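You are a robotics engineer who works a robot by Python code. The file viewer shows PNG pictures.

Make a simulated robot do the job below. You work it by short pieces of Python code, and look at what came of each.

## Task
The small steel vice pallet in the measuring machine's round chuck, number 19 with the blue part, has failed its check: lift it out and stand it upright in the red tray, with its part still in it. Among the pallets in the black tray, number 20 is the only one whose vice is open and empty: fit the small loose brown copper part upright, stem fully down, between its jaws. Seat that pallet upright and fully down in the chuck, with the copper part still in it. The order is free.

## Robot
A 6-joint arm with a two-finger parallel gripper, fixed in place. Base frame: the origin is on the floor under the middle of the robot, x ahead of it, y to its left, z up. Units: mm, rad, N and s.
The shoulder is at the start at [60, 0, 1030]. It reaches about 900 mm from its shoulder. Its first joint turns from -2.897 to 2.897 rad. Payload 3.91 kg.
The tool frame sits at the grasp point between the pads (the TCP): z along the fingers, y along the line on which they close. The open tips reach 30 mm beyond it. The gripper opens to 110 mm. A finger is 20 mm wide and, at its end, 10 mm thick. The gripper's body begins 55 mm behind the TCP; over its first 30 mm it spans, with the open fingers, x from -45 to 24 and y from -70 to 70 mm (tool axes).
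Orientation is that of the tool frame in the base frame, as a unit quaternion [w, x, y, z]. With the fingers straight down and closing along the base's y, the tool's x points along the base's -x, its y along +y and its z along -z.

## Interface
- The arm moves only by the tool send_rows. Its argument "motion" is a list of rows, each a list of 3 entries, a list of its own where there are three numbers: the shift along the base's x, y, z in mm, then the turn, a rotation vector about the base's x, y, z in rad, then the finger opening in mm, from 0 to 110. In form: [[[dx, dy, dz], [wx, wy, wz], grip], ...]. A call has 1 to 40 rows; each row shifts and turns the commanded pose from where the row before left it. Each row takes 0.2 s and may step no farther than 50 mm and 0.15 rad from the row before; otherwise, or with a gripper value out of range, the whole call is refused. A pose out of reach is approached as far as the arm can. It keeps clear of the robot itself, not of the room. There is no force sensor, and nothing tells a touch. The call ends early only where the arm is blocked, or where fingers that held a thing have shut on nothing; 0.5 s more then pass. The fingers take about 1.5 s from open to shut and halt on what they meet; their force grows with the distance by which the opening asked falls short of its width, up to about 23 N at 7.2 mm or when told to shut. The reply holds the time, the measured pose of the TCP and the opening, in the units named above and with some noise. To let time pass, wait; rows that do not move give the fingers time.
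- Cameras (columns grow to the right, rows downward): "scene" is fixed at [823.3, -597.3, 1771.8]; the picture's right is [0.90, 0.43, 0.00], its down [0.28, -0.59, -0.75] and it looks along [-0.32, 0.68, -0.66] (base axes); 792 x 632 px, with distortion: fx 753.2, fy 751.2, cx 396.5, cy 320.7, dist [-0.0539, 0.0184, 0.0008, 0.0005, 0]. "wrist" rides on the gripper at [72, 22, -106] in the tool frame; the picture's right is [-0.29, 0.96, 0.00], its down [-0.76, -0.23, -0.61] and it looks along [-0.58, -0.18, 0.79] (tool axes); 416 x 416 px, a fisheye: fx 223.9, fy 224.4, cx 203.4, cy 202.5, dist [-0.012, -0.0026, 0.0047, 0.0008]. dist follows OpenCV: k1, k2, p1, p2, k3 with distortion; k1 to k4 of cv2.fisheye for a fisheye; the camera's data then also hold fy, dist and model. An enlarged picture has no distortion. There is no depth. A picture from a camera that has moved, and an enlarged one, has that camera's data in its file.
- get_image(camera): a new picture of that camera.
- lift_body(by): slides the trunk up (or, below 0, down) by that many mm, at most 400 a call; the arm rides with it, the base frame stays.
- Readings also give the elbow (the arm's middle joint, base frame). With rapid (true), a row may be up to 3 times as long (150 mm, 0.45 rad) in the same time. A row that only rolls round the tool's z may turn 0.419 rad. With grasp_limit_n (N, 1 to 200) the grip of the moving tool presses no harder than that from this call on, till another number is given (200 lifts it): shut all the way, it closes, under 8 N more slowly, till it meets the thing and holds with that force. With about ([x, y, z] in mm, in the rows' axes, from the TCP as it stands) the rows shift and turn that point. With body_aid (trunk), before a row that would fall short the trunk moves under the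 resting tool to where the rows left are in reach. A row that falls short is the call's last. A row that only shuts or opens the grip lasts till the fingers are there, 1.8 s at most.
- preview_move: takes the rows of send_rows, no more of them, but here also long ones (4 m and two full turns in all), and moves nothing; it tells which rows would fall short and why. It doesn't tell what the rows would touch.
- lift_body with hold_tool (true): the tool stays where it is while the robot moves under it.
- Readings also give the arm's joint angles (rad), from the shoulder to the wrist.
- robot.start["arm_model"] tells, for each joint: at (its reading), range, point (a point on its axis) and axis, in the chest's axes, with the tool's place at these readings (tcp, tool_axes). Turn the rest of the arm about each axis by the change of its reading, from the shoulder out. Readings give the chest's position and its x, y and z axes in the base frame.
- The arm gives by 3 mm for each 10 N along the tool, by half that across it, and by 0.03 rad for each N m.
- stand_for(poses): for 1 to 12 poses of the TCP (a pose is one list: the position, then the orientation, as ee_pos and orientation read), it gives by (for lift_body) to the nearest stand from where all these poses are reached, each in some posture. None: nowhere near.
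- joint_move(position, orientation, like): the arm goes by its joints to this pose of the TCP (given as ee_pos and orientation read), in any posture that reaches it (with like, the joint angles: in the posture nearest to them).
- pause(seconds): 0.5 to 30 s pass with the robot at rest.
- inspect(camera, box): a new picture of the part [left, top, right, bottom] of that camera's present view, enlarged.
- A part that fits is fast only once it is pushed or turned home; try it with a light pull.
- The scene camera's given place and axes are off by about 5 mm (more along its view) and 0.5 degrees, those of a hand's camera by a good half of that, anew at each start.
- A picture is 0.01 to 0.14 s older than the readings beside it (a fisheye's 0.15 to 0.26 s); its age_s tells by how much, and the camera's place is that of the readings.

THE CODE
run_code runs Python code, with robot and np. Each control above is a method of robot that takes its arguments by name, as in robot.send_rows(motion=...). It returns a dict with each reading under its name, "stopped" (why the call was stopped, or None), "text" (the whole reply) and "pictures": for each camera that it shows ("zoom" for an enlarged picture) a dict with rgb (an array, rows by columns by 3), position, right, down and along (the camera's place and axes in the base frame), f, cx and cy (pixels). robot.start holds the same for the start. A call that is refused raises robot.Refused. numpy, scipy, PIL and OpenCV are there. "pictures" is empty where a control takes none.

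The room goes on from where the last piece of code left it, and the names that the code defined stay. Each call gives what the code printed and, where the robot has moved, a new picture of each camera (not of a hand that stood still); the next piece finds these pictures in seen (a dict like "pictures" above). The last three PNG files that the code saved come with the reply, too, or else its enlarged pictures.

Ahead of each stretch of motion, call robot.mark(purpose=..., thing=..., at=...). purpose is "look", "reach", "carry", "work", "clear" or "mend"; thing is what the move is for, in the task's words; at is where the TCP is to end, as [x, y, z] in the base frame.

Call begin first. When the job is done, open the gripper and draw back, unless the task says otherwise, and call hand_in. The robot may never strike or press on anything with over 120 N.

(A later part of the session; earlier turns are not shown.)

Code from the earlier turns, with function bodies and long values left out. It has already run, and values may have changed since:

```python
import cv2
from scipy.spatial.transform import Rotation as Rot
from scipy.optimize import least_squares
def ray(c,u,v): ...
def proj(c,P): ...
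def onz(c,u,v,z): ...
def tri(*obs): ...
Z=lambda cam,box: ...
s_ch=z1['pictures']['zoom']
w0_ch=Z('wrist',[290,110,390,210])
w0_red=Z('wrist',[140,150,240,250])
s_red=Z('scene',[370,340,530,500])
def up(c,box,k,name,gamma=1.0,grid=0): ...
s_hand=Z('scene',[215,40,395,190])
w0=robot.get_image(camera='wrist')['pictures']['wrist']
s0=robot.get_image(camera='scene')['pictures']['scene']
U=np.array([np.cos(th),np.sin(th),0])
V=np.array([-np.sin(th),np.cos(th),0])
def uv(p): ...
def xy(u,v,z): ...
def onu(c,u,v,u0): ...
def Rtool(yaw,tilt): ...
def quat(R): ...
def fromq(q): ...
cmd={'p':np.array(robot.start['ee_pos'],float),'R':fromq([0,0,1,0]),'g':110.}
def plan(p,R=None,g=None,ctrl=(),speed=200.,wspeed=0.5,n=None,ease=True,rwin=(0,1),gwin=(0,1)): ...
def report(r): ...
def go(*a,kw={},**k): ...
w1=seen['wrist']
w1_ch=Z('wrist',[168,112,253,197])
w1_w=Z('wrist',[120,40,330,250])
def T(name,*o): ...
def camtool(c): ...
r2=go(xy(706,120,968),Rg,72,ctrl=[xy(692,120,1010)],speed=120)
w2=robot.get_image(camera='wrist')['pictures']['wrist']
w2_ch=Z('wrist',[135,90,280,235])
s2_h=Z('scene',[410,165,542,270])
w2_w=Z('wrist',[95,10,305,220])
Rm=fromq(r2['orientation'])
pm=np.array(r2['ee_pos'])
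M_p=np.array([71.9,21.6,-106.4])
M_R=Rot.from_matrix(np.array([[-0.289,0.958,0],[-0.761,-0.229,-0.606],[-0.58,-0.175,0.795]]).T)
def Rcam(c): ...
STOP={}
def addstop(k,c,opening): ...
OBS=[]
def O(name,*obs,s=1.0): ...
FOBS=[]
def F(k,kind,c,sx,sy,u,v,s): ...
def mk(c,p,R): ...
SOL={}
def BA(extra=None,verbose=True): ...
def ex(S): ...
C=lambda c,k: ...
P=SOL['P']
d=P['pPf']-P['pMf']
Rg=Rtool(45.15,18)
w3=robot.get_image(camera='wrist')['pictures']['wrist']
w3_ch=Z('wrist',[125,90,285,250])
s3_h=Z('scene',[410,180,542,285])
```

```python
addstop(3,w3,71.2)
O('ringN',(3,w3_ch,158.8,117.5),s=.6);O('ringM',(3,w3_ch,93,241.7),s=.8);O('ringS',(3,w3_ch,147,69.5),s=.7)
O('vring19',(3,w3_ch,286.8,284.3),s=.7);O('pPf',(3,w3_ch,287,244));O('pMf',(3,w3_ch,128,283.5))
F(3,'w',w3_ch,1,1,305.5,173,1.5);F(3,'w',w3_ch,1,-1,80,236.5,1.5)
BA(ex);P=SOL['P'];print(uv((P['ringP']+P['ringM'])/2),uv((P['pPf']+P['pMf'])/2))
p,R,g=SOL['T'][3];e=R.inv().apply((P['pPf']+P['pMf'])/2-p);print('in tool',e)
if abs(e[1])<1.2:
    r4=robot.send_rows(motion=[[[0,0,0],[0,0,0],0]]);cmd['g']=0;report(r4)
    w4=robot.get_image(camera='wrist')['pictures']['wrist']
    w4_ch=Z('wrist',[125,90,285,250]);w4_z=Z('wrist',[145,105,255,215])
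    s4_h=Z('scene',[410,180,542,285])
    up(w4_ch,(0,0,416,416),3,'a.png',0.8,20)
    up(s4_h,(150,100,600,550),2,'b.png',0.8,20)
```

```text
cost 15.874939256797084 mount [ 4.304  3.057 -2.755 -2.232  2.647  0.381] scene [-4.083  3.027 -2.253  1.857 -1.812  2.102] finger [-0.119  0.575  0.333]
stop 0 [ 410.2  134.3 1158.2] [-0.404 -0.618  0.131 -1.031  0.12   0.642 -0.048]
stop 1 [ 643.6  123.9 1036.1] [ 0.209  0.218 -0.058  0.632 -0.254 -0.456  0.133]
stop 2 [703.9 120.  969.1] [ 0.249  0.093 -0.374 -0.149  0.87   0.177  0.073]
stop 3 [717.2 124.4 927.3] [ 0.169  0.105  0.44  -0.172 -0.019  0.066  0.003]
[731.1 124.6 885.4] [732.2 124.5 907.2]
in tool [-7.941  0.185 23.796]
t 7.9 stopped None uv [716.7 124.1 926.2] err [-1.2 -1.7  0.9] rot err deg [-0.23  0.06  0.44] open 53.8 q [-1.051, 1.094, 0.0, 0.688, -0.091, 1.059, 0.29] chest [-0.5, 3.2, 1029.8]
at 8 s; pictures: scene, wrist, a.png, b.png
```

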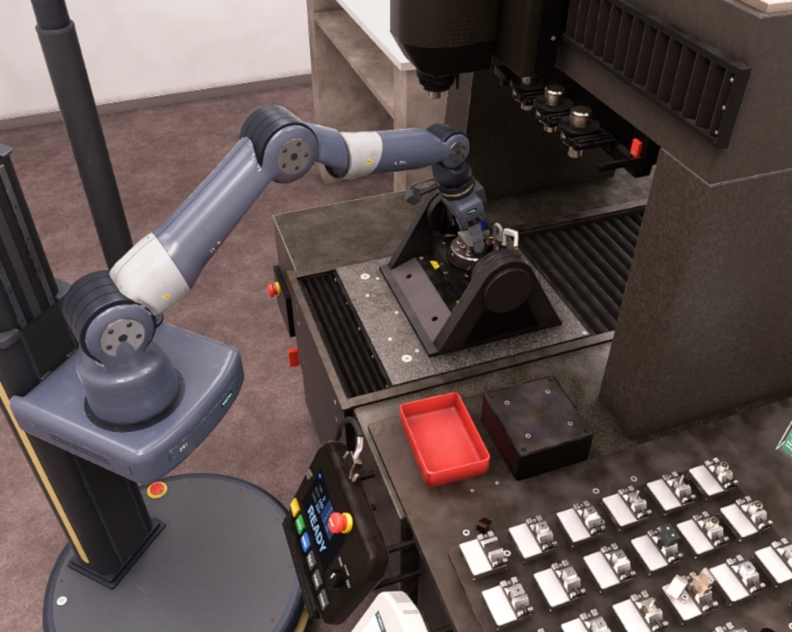

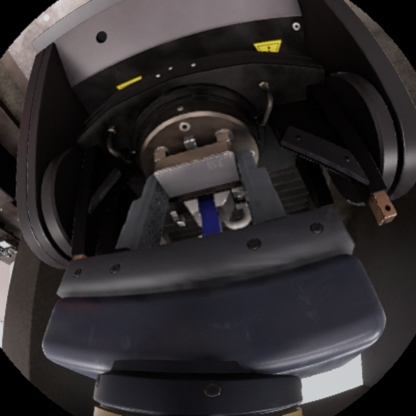

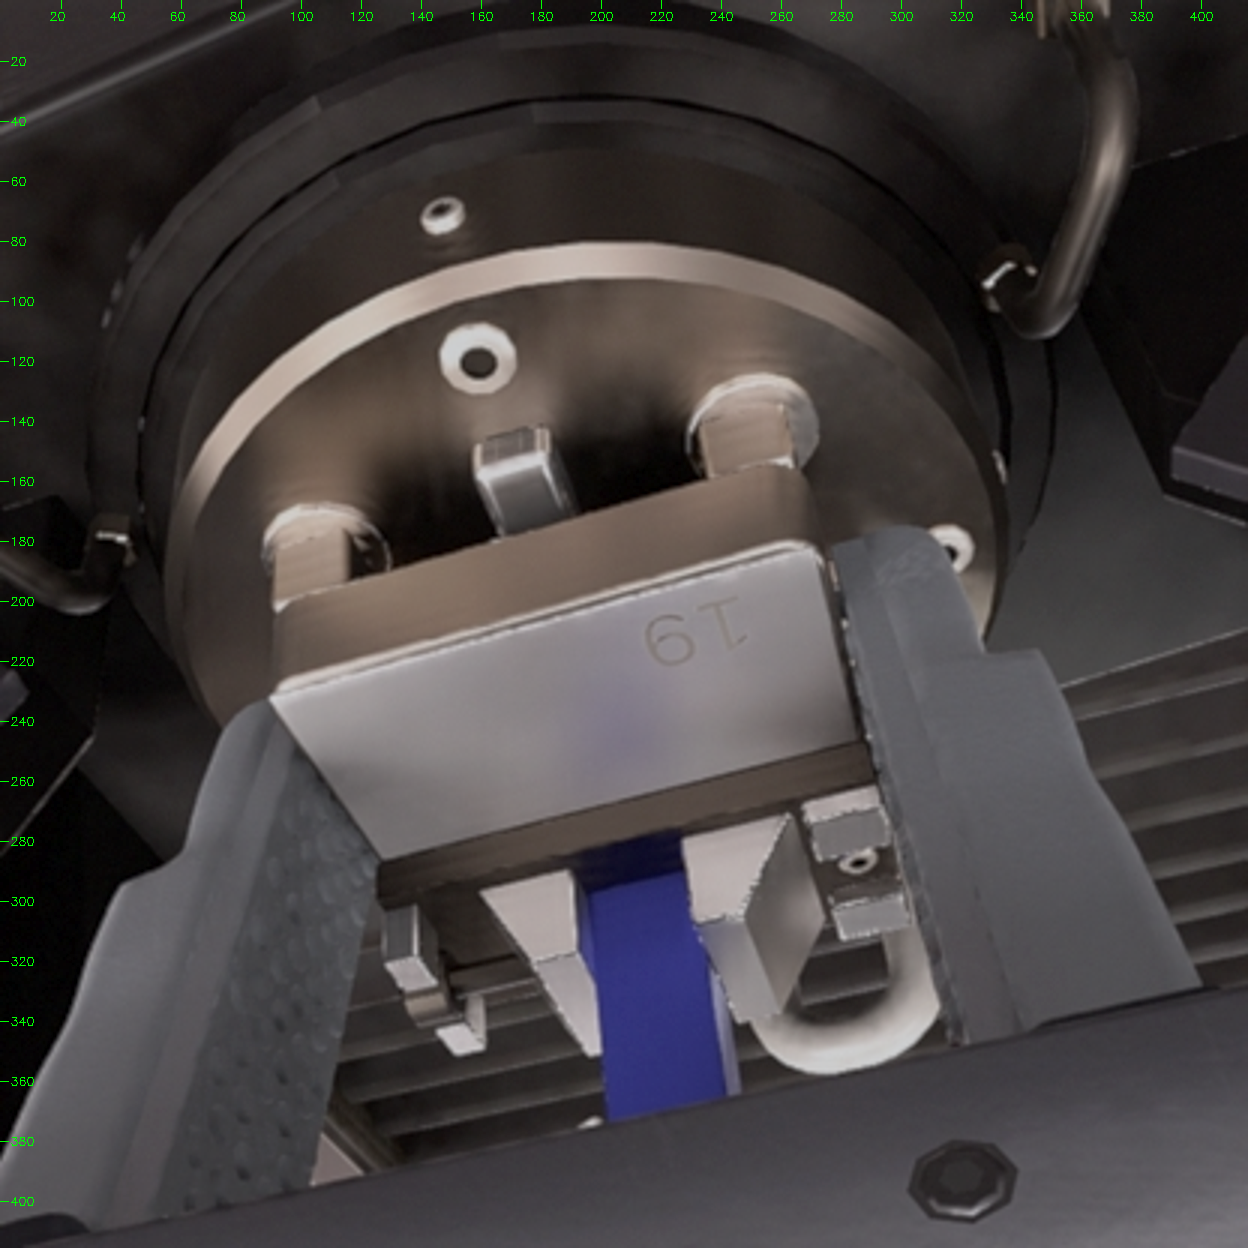

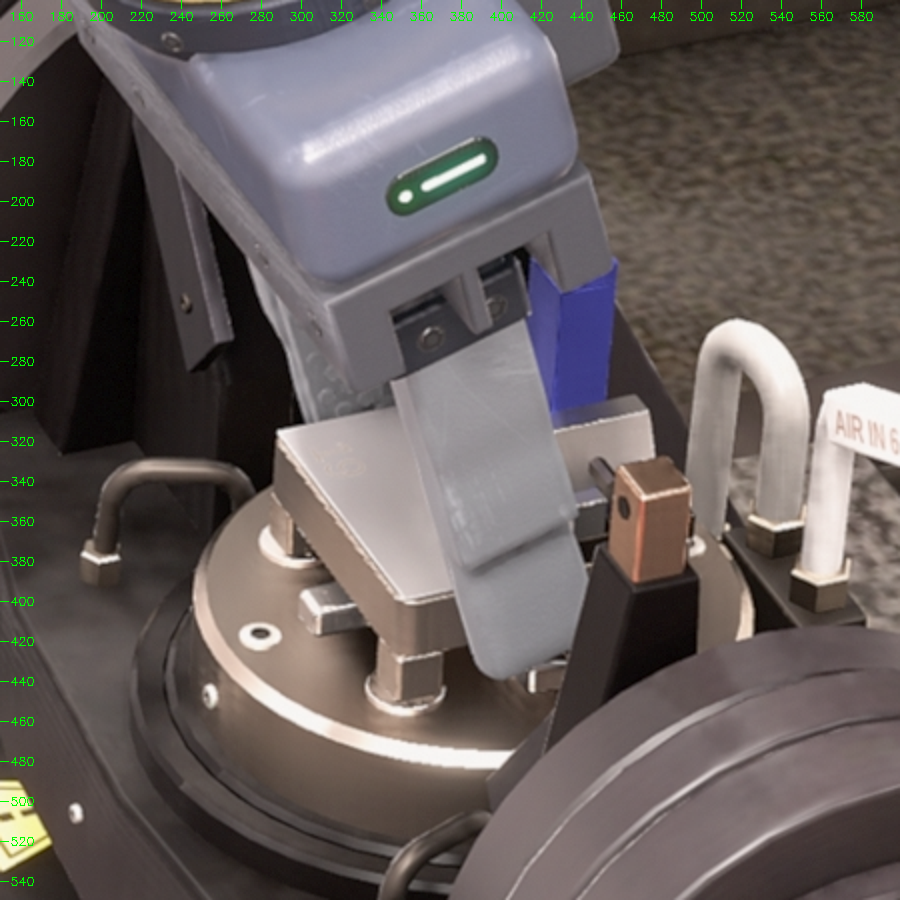

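```python
robot.mark(purpose='carry',thing='vice pallet 19 with the blue part',at=[float(x) for x in xy(718.7,124.5,970)])
r5=go(xy(718.7,124.5,970),speed=45)
w5=robot.get_image(camera='wrist')['pictures']['wrist']
w5_ch=Z('wrist',[125,90,285,250]);w5_z=Z('wrist',[135,80,265,210])
s5_h=Z('scene',[410,180,542,285])
up(w5_ch,(0,0,416,416),3,'a.png',0.8,20)
up(s5_h,(150,100,600,550),2,'b.png',0.8,20)
```

```text
t 9.9 stopped stopped in row 7: the held thing left the tool; the commanded pose is now the measured one uv [718.1 124.  970.7] err [-0.1 -0.8  0.7] rot err deg [-0.37  0.04 -0.21] open 19.7 q [-1.049, 1.061, 0.0, 0.621, -0.089, 1.159, 0.288] chest [-0.5, 3.2, 1029.8]
at 10 s; pictures: scene, wrist, a.png, b.png
```

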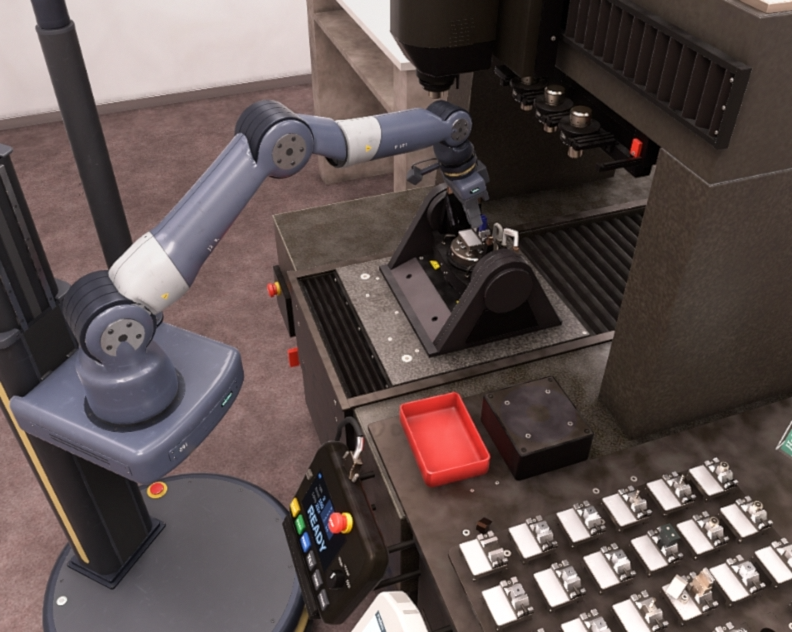

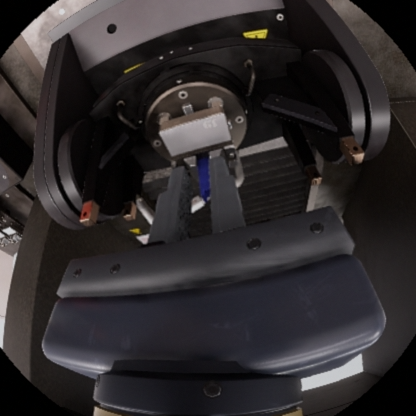

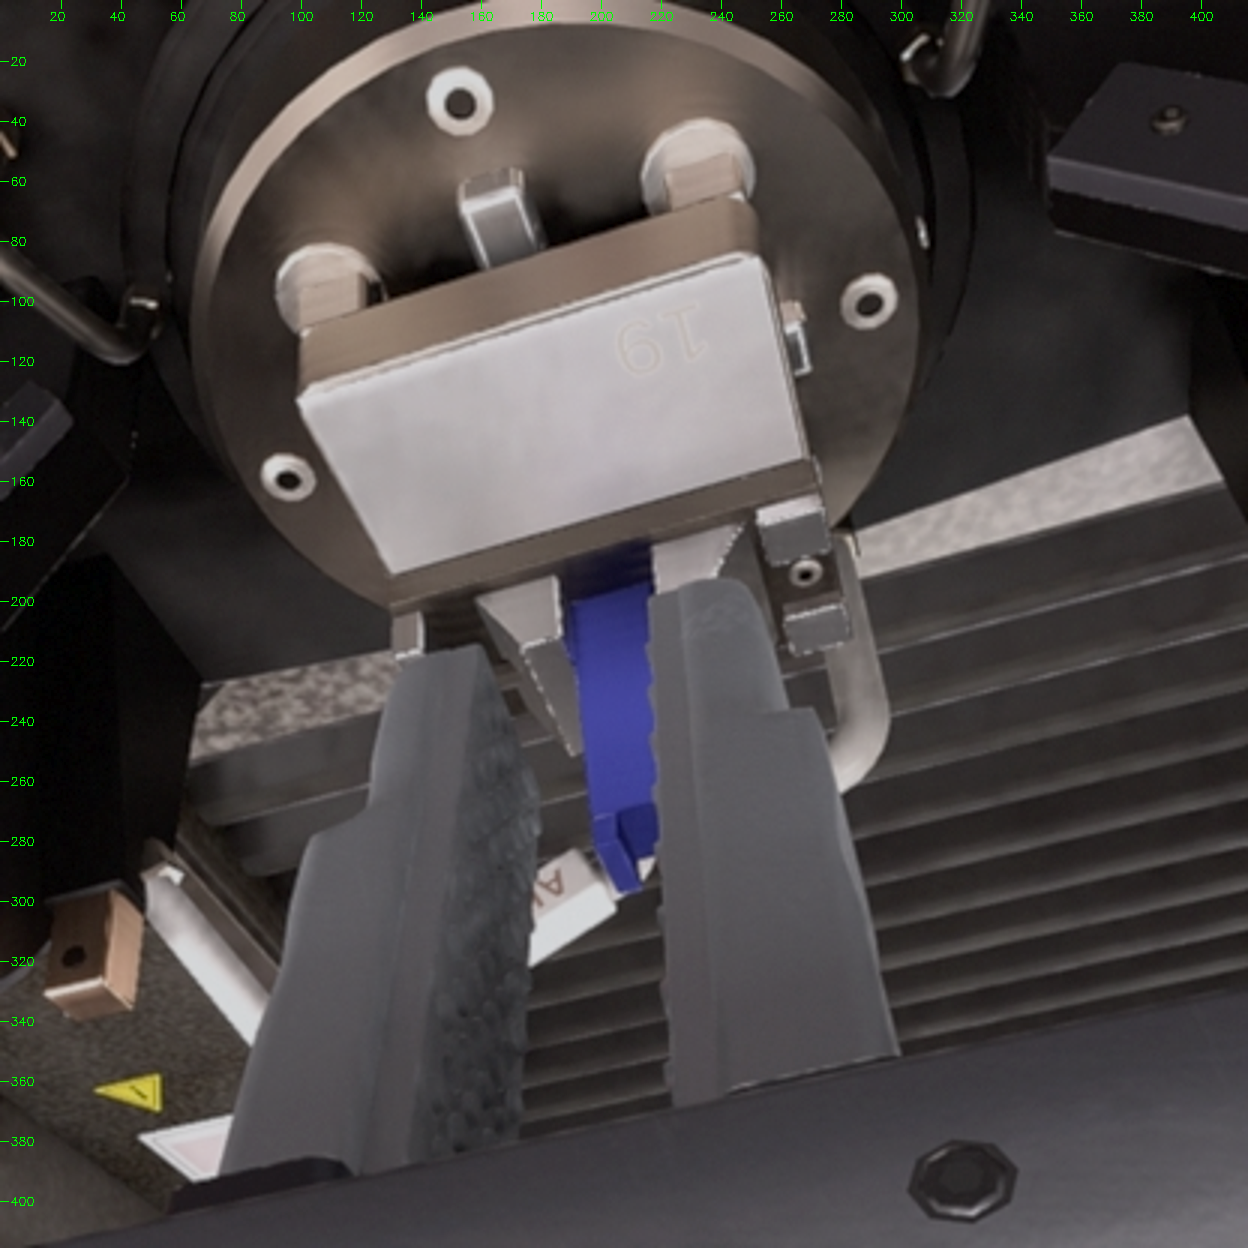

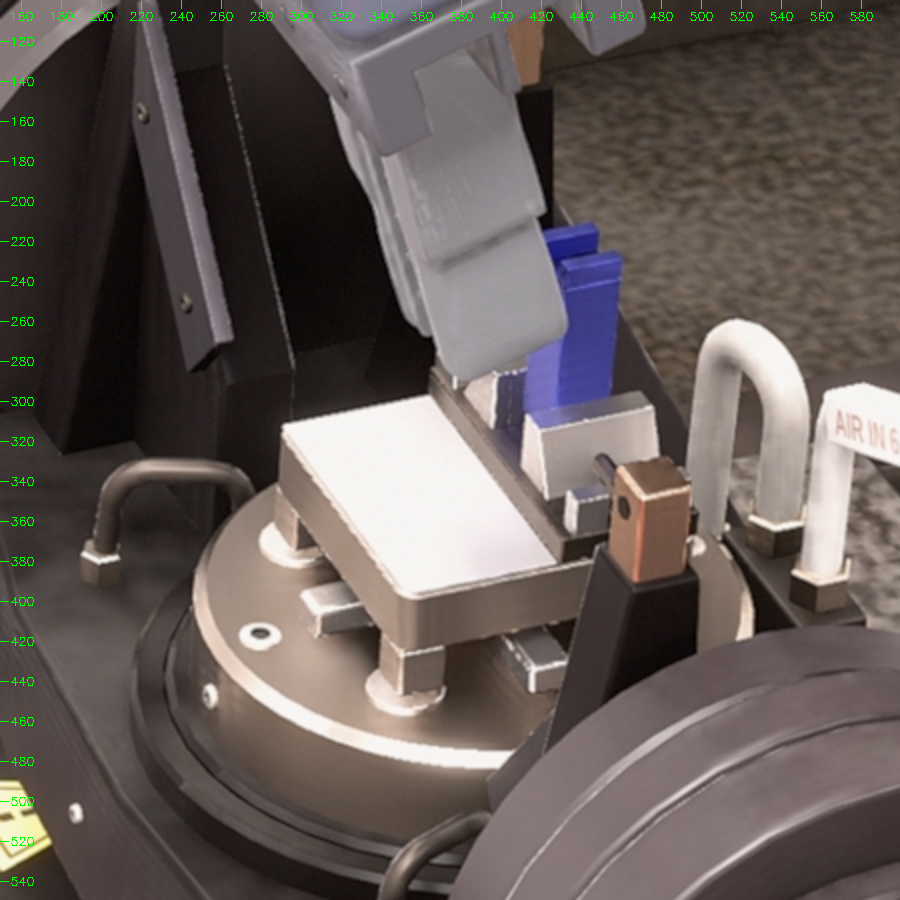

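```python
print(r4['text']);print(r5['text'])
def TT(name,*o):
    p,e=tri(*[(C(c,k),u,v) for k,c,u,v in o]);print(name,uv(p),e);return p
TT('blockP near tl',(1,w1_ch,290,229),(2,w2_ch,269.5,221),(3,w3_ch,270,273))
TT('blockP far br',(1,w1_ch,332,278),(2,w2_ch,300,256),(3,w3_ch,304,305.5))
TT('fixed jaw top near inner',(1,w1_ch,250,265.5),(2,w2_ch,235.5,249),(3,w3_ch,232,304))
TT('fixed jaw top far outer',(1,w1_ch,282,312),(2,w2_ch,262,284),(3,w3_ch,259,336))
TT('mov jaw top near inner',(1,w1_ch,205,278.5),(2,w2_ch,200,259),(3,w3_ch,194,314.5))
TT('base top -v near',(1,w1_ch,129,268),(2,w2_ch,140,251),(3,w3_ch,127.5,300),('s',s_ch,369,354))
TT('foot top',(1,w1_ch,253,99),(2,w2_ch,239,111.5),(3,w3_ch,237,156))
TT('foot bot',(1,w1_ch,250.5,78),(2,w2_ch,236.5,93),(3,w3_ch,235,136))
TT('prism top',(1,w1_ch,181,94),(2,w2_ch,179,109.5),(3,w3_ch,170,152.5))
up(w4_z,(0,0,416,416),3,'a.png',0.7,20)
up(w5_z,(0,0,416,416),3,'b.png',0.7,20)
w5_f=Z('wrist',[155,85,230,160]);up(w5_f,(0,0,416,416),3,'c.png',0.5,20)
```

```text
clock: 7.9
ee_pos: [419.0, 594.5, 926.2]
orientation: [0.143, -0.383, 0.911, 0.059]
opening: 53.8
joint angles: [-1.051, 1.094, 0.0, 0.688, -0.091, 1.059, 0.29]
elbow: [212.7, 267.2, 1224.3]
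joints allow a turn about the tool's z of: [2.618, -3.316]
trunk travel left (down, up): [-470.0, 120.0]
chest position: [-0.5, 3.2, 1029.8]
chest axes: [[1.0, 0.0001, -0.0005], [-0.0001, 1.0, -0.0019], [0.0005, 0.0019, 1.0]]
clock: 9.9
ee_pos: [420.1, 595.4, 970.7]
orientation: [0.143, -0.378, 0.913, 0.057]
opening: 19.7
joint angles: [-1.049, 1.061, 0.0, 0.621, -0.089, 1.159, 0.288]
elbow: [208.6, 262.4, 1235.1]
joints allow a turn about the tool's z of: [2.618, -3.316]
trunk travel left (down, up): [-470.0, 120.0]
chest position: [-0.5, 3.2, 1029.8]
chest axes: [[1.0, 0.0, -0.0005], [0.0, 1.0, -0.0018], [0.0005, 0.0018, 1.0]]
stopped in row 7: the held thing left the tool; the commanded pose is now the measured one
blockP near tl [731.8 143.8 916.9] [0.4, 0.4, 0.1]
blockP far br [755.3 151.3 915.6] [0.2, 0.4, 0.2]
fixed jaw top near inner [734.8 130.8 922.5] [0.1, 0.1, 0.2]
fixed jaw top far outer [754.8 135.4 923.7] [0.1, 0.3, 0.5]
mov jaw top near inner [734.6 118.6 923.1] [0.2, 0.1, 0.2]
base top -v near [732.6  97.9 913.1] [0.1, 0.6, 0.1, 0.7]
foot top [706.2 142.6 892.8] [0.2, 0.1, 0.1]
foot bot [701.7 143.4 889.8] [0.2, 0.1, 0.2]
prism top [701.  124.7 889.4] [0.4, 0.2, 0.2]
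at 10 s; pictures: a.png, b.png, c.png
```

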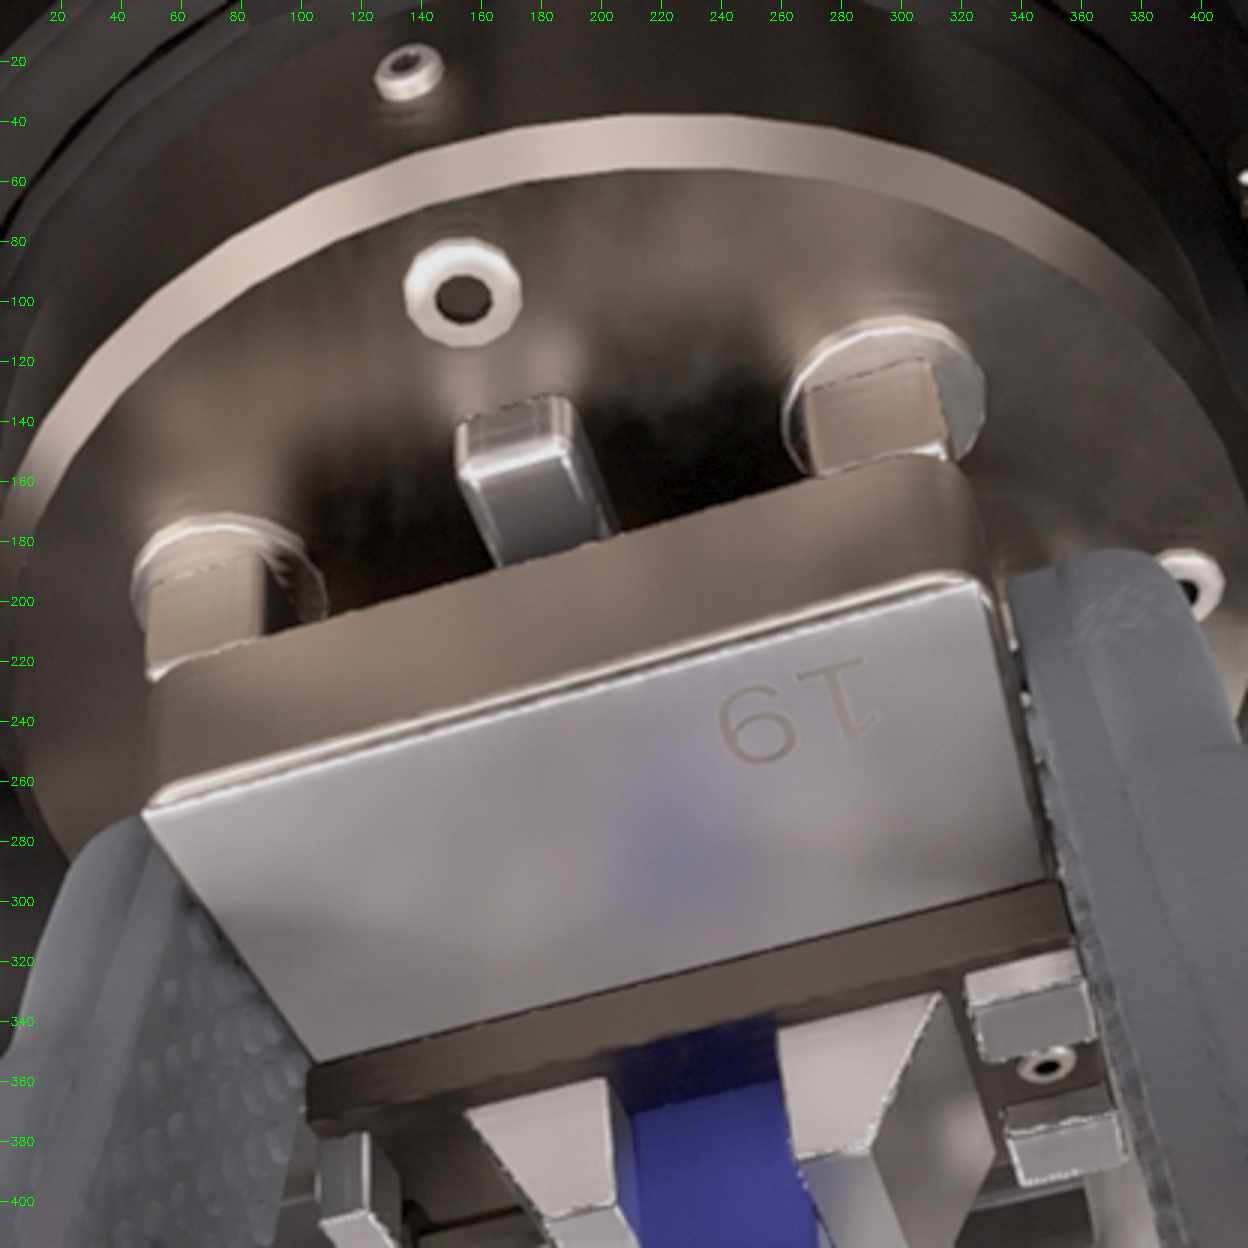

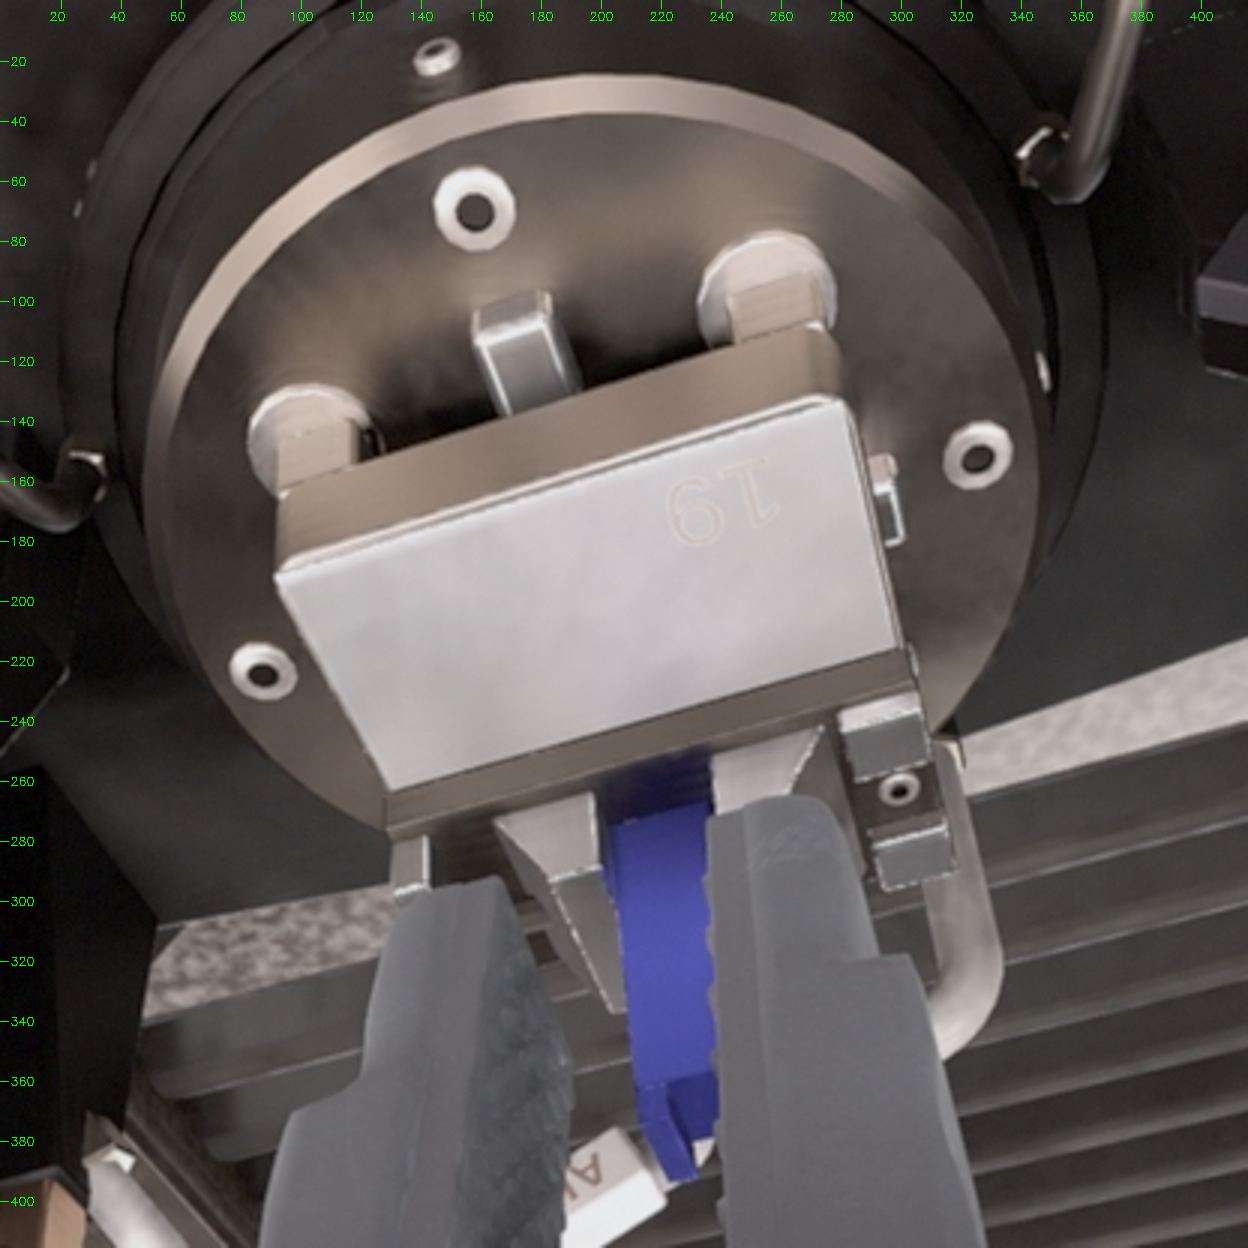

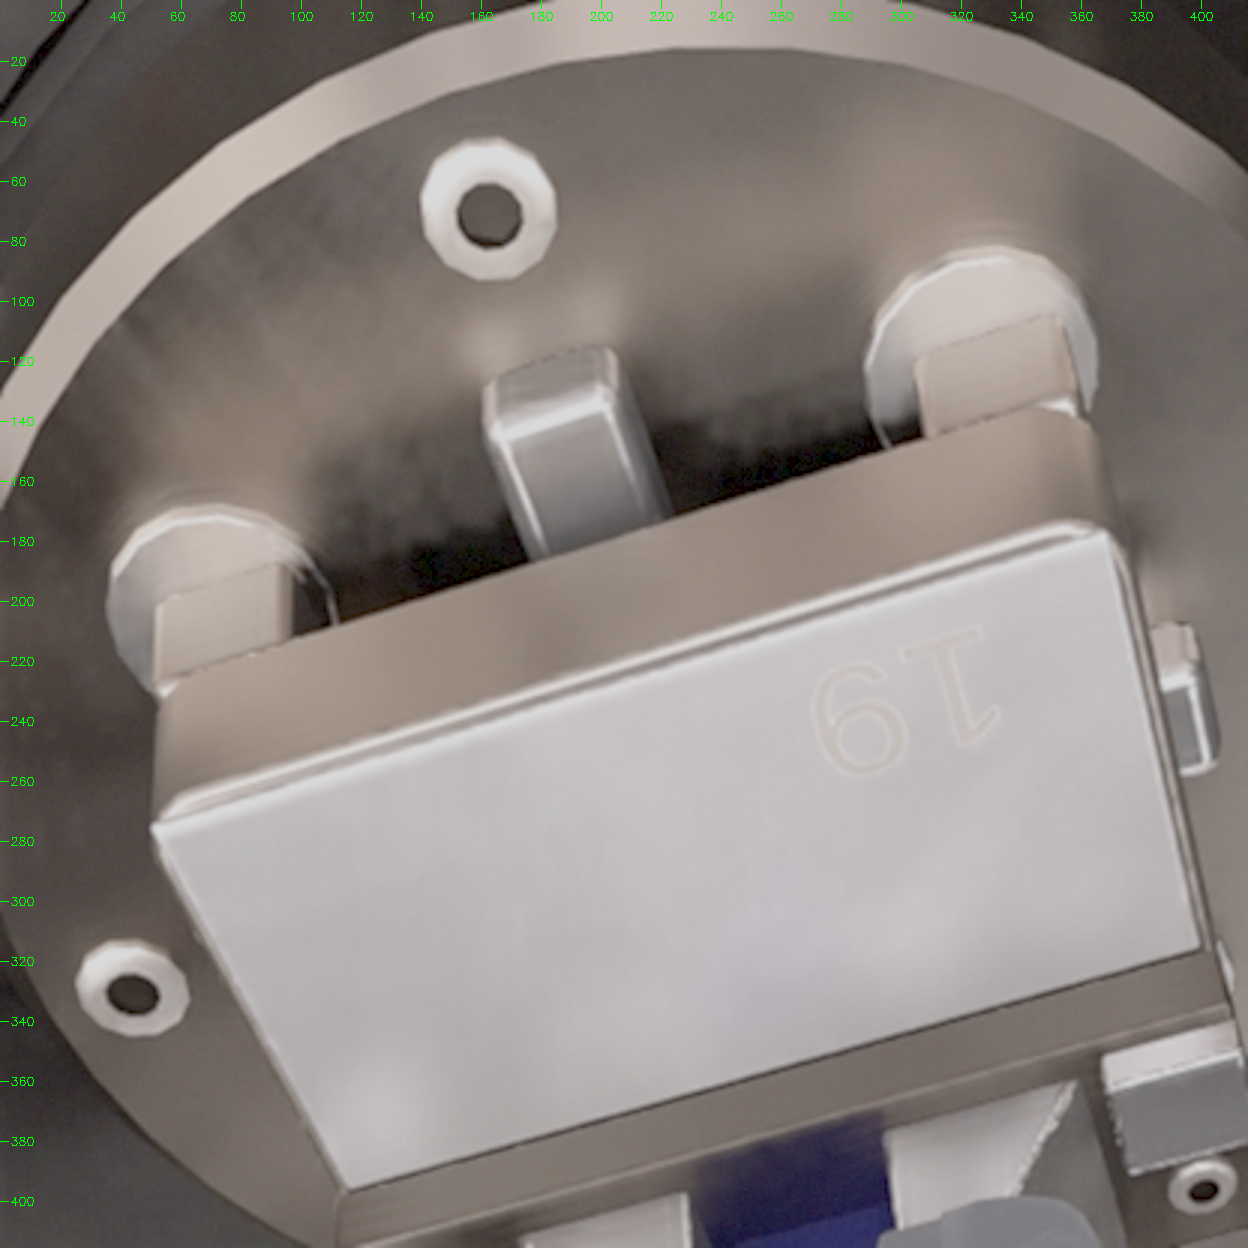

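```python
addstop(5,w5,19.7)
O('ringN',(5,w5_z,157.8,69.6),s=.6);O('ringM',(5,w5_z,87.6,223.5),s=.6);O('ringP',(5,w5_z,326,151.6),s=.6);O('ringS',(5,w5_z,145.3,18.3),s=.7)
BA(ex);P=SOL['P']
zt=P['pPf'][2]
a=onz(C(w5_z,5),131,263,zt);b=onz(C(w5_z,5),299,215.5,zt);d=b-a
print('pallet now',uv((a+b)/2),'was',uv((P['pPf']+P['pMf'])/2),'yaw',np.degrees(np.arctan2(d[1],d[0]))-90)
def angs(R):
    m=R.as_matrix();y=m[:,1];z=m[:,2];yaw=np.arctan2(y[1],y[0])-np.pi/2
    return np.degrees([yaw,np.arctan2(z@[np.cos(yaw),np.sin(yaw),0],-z[2]),np.arcsin(y[2])]).round(2)
print('tool yaw,tilt,roll',angs(SOL['T'][5][1]))
dv=(a+b)/2@V-0.0
tgt=xy(726.7,dv,922.4)
robot.mark(purpose='mend',thing='vice pallet 19 with the blue part',at=[float(x) for x in tgt])
cmd['g']=20
new=xy(726.7+1.3,dv+0.1,922.4-1.7)
rows,st,pts=plan(new,Rg,68,n=9,ctrl=[cmd['p']+[0,0,-15]])
for i,rw in enumerate(rows): rw[2]=68.
# slow start so the fingers are open before the tips reach the vice
fr=np.array([.01,.04,.09,.17,.30,.50,.72,.90,1.]);dd=np.diff(np.r_[0,fr])
rows=[[[float(x) for x in (new-cmd['p'])*f],[0,0,0],68.] for f in dd]
r6=robot.send_rows(motion=rows);cmd.update(st);report(r6)
w6=robot.get_image(camera='wrist')['pictures']['wrist']
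w6_ch=Z('wrist',[125,90,285,250])
s6_h=Z('scene',[410,180,542,285])
up(w6_ch,(0,0,416,416),3,'a.png',0.8,20)
up(s6_h,(150,100,600,550),2,'b.png',0.8,20)
```

```text
cost 17.088918168057443 mount [ 4.327  3.026 -2.692 -2.329  2.303  0.293] scene [-4.209  3.325 -2.531  2.118 -1.953  2.31 ] finger [-0.12   0.56   0.319]
stop 0 [ 410.2  134.3 1158.2] [-0.441 -0.603  0.211 -0.962  0.137  0.64  -0.051]
stop 1 [ 643.5  123.9 1036.4] [ 0.144  0.132  0.203  0.721 -0.198 -0.316  0.132]
stop 2 [703.8 120.  969.4] [ 0.171  0.028 -0.067 -0.097  0.935  0.321  0.074]
stop 3 [717.2 124.4 927.6] [ 0.139  0.066  0.704 -0.239 -0.071  0.2    0.003]
stop 5 [718.8 124.2 970.5] [ 0.212  0.159 -0.951 -0.04  -0.166 -0.391 -0.   ]
pallet now [733.3 125.6 907.6] was [732.1 124.6 907.5] yaw 44.803396607442835
tool yaw,tilt,roll [44.92 17.9  -0.2 ]
t 13.2 stopped None uv [726.1 124.9 920.5] err [-0.8 -1.9 -0.2] rot err deg [-0.49 -0.01 -0.12] open 67.9 q [-1.047, 1.14, 0.0, 0.62, -0.093, 1.087, 0.293] chest [-0.4, 3.2, 1029.8]
at 13 s; pictures: scene, wrist, a.png, b.png
```

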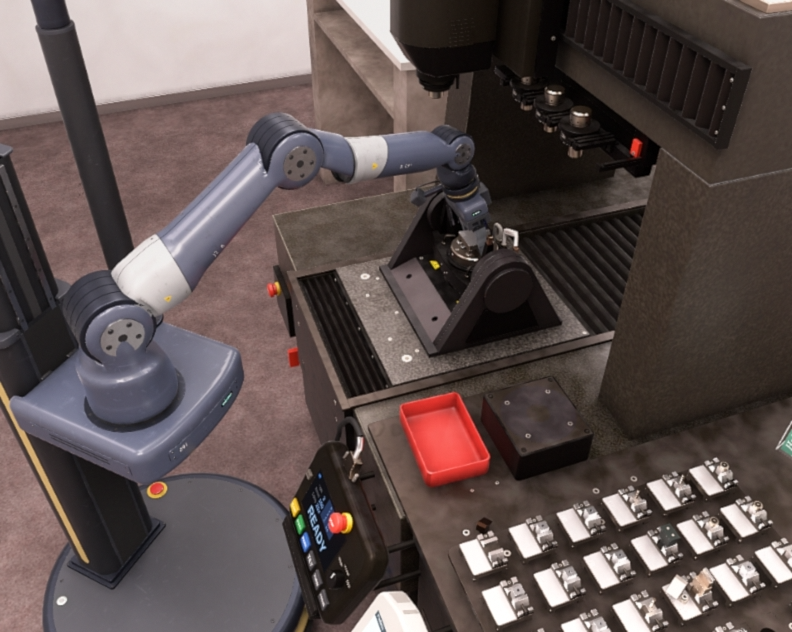

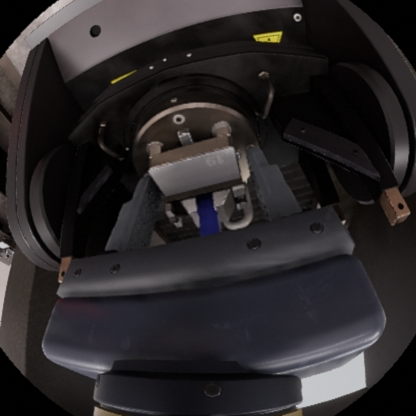

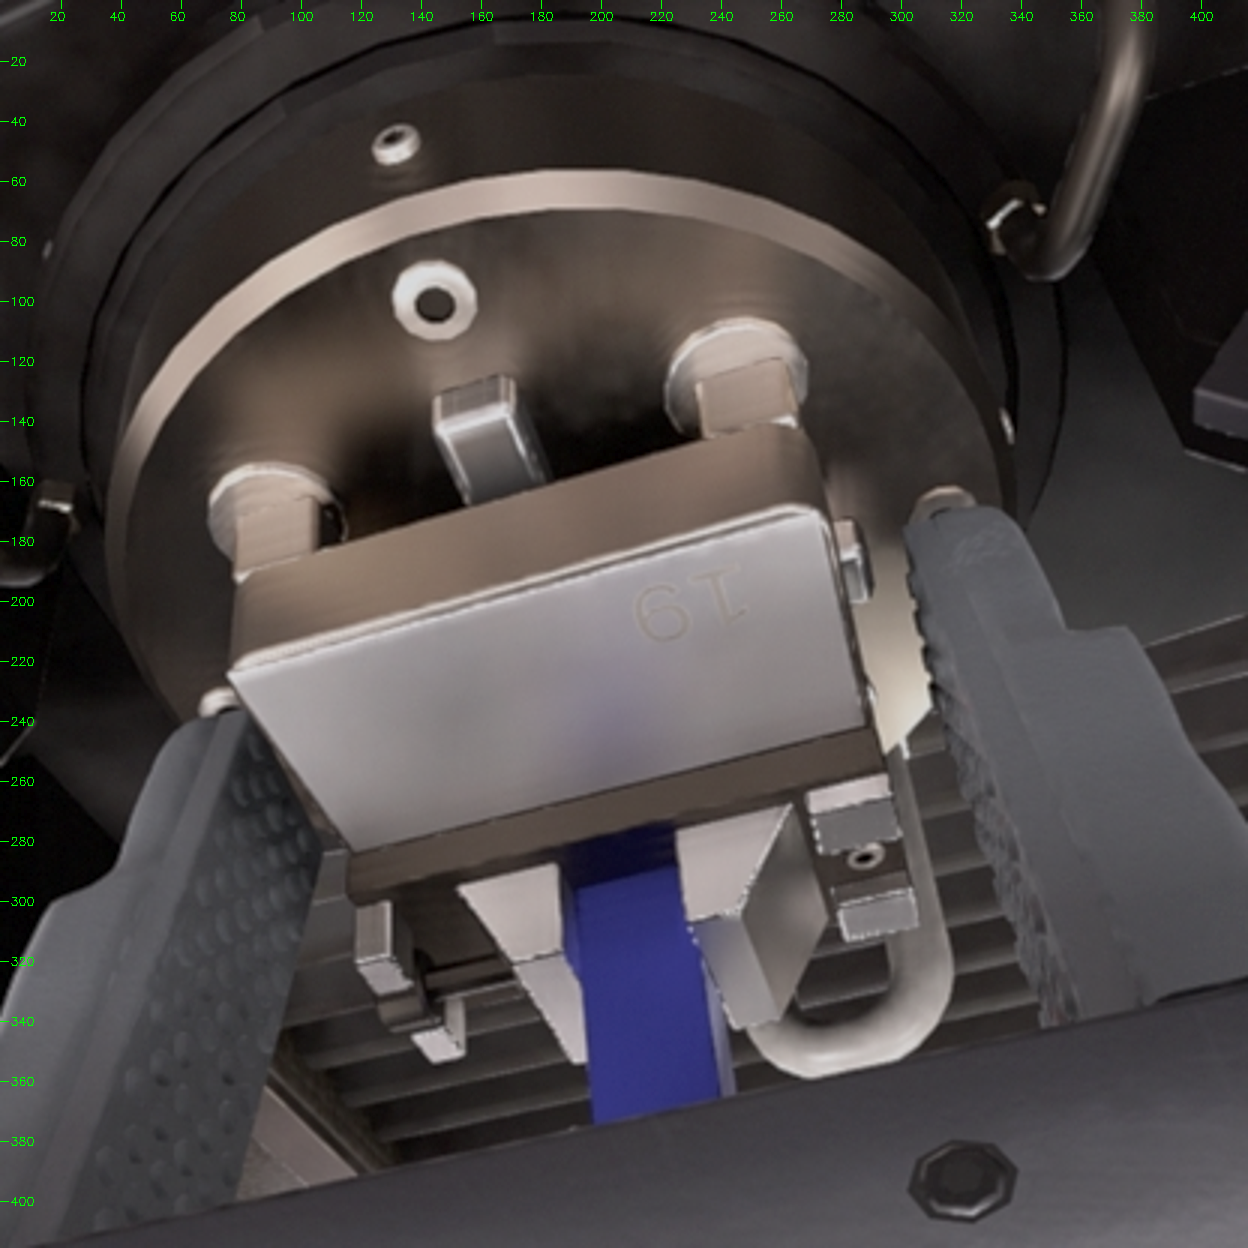

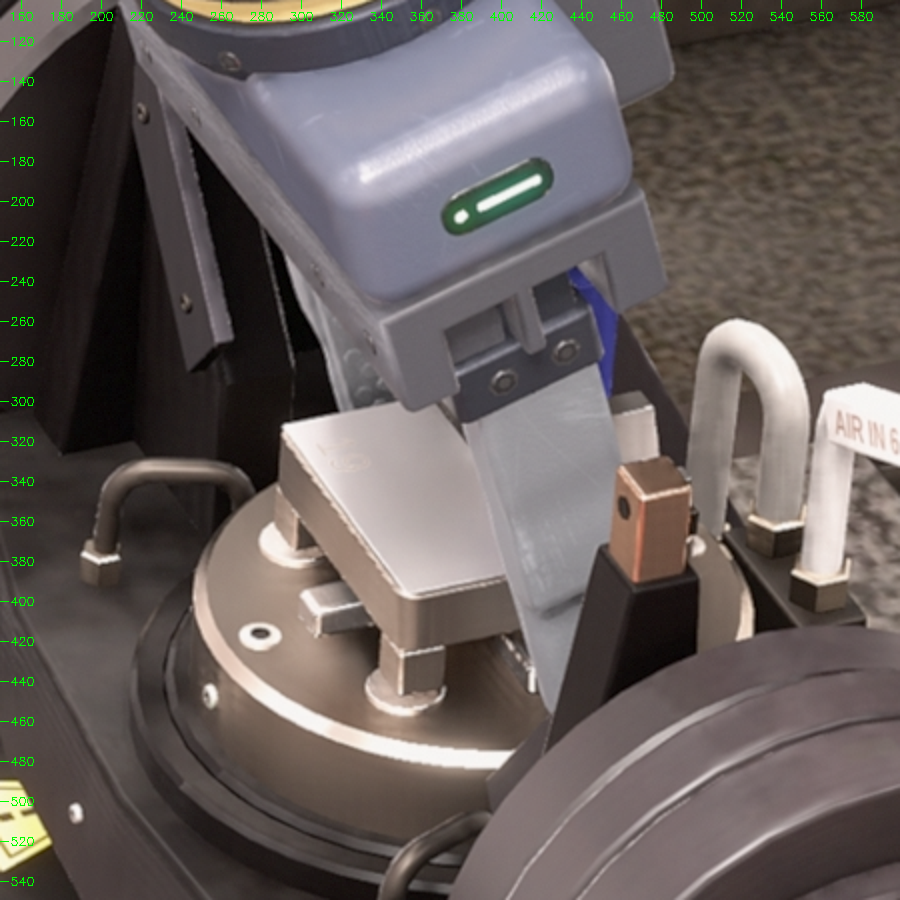

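```python
addstop(6,w6,67.9)
O('ringN',(6,w6_ch,144.8,100),s=.6);O('ringS',(6,w6_ch,131.7,47.5),s=.7)
O('qPf',(5,w5_z,299,215.5),(6,w6_ch,288,242));O('qMf',(5,w5_z,131,263),(6,w6_ch,118,283.5));O('qring',(5,w5_z,299.7,262.7),(6,w6_ch,288,285),s=.7)
w6_w=Z('wrist',[120,0,310,190])
def blob(c,u,v,r=7,thr=.5):
    "centre of a bright round mark near u,v"
    g=c['rgb'].astype(float).mean(2)
    for _ in range(2):
        x0=max(int(round(u-r)),0);y0=max(int(round(v-r)),0);a=g[y0:y0+2*r+1,x0:x0+2*r+1]
        b=cv2.resize(a,None,fx=8,fy=8,interpolation=cv2.INTER_CUBIC);bg=np.median(np.r_[a[0],a[-1],a[:,0],a[:,-1]])
        m=(b>bg+thr*(b.max()-bg)).astype(np.uint8);cs,_=cv2.findContours(m,cv2.RETR_EXTERNAL,cv2.CHAIN_APPROX_NONE)
        h=cv2.convexHull(max(cs,key=lambda q:cv2.contourArea(cv2.convexHull(q))));M=cv2.moments(h)
        u=x0+(M['m10']/M['m00']+.5)/8-.5;v=y0+(M['m01']/M['m00']+.5)/8-.5
    return u,v
BA(ex,verbose=False)
for n,r_ in (('d1',7),('d2',7),('d3',7),('ringB',18)):
    u,v=proj(C(w6_w,6),SOL['P'][n])[0]
    if 20<u<396 and 20<v<396:
        q=blob(w6_w,u,v,r_);print(n,u,v,q);O(n,(6,w6_w,*q),s=.6)
BA(ex);P=SOL['P'];print(uv((P['ringP']+P['ringM'])/2),uv((P['qPf']+P['qMf'])/2))
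p,R,g=SOL['T'][6];print(angs(R),'in tool',R.inv().apply((P['qPf']+P['qMf'])/2-p))
for sx in(1,-1):
    for sy in (1,-1): print(uv(p+R.apply([10*sx,27*sy,30.3])))
c=C(w6_ch,6);zf=P['ringN'][2]
for dz in (0,-.4):
    b=onz(c,157,127,zf+dz);print('prism foot',uv(b),'top',uv(onu(c,158,141,b@U)))
```

```text
d1 155.37854195706115 202.86587734365781 (155.56155215698328, 203.27874910339173)
d2 118.19054597021965 209.75416257633248 (118.1474358974359, 210.2950233887734)
d3 97.86811482742507 223.58227003094404 (97.85013728426757, 224.2937615889317)
ringB 358.5466509878588 77.44543011717974 (358.5482738746807, 77.21113315586958)
cost 18.139563362014655 mount [ 4.336  3.107 -2.819 -2.024  2.646  0.503] scene [-3.45   3.135 -2.585  2.087 -1.506  2.579] finger [-0.114  0.593  0.326]
stop 0 [ 410.2  134.4 1158.2] [-0.477 -0.58   0.164 -0.933  0.105  0.823 -0.047]
stop 1 [ 643.4  124.  1036.3] [ 0.057  0.178  0.108  0.761 -0.174 -0.284  0.135]
stop 2 [703.8 120.1 969.3] [ 0.122  0.066 -0.223 -0.034  1.007  0.458  0.074]
stop 3 [717.2 124.5 927.4] [ 0.056  0.082  0.545 -0.212 -0.045  0.154  0.004]
stop 5 [718.8 124.3 970.3] [ 0.173  0.169 -1.11   0.151 -0.069 -0.611  0.   ]
stop 6 [727.3 125.  921.3] [ 0.257 -0.119  0.57  -0.422 -0.151 -0.162  0.   ]
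[730.9 124.7 885.6] [732.4 125.6 908.3]
[44.87 17.69 -0.28] in tool [-0.957  0.714 13.871]
[727.1 151.8 889.2]
[726.9  97.8 889.5]
[746.1 151.8 895.3]
[746.   97.8 895.6]
prism foot [700.2 124.9 885.6] top [700.2 125.  891.6]
prism foot [700.5 124.8 885.2] top [700.5 124.9 891.2]
at 13 s; pictures: 055_zoom.png
```

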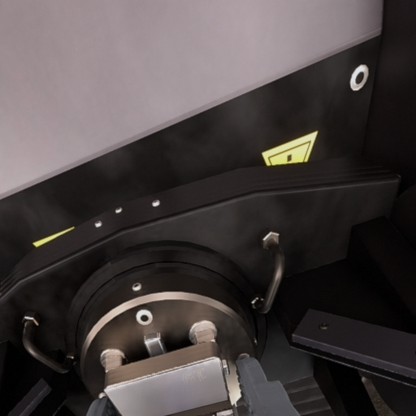

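```python
d=xy(0,0.6,3.2)
rows=[[list(d/2),[0,0,0],68.],[list(d/2),[0,0,0],68.],[[0,0,0],[0,0,0],64.],[[0,0,0],[0,0,0],0.],[[0,0,0],[0,0,0],0.],[[0,0,0],[0,0,0],0.]]
rows+=[[[0,0,z],[0,0,0],0.] for z in (.7,1.3,2,2,1)]
rows=[[[float(x) for x in a],b,c] for a,b,c in rows]
r7=robot.send_rows(motion=rows);cmd['p']=cmd['p']+d+[0,0,7];cmd['g']=0;report(r7)
w7=robot.get_image(camera='wrist')['pictures']['wrist']
w7_ch=Z('wrist',[125,90,285,250])
s7_h=Z('scene',[410,180,542,285])
up(w7_ch,(0,0,416,416),3,'a.png',0.8,20)
up(s7_h,(150,100,600,550),2,'b.png',0.8,20)
```

```text
t 16.0 stopped None uv [727.9 123.3 929.4] err [ 2.  -2.2 -1.5] rot err deg [-0.39  0.04 -0.1 ] open 53.9 q [-1.047, 1.131, 0.0, 0.607, -0.091, 1.107, 0.29] chest [-0.3, 3.4, 1029.8]
at 16 s; pictures: scene, wrist, a.png, b.png
```

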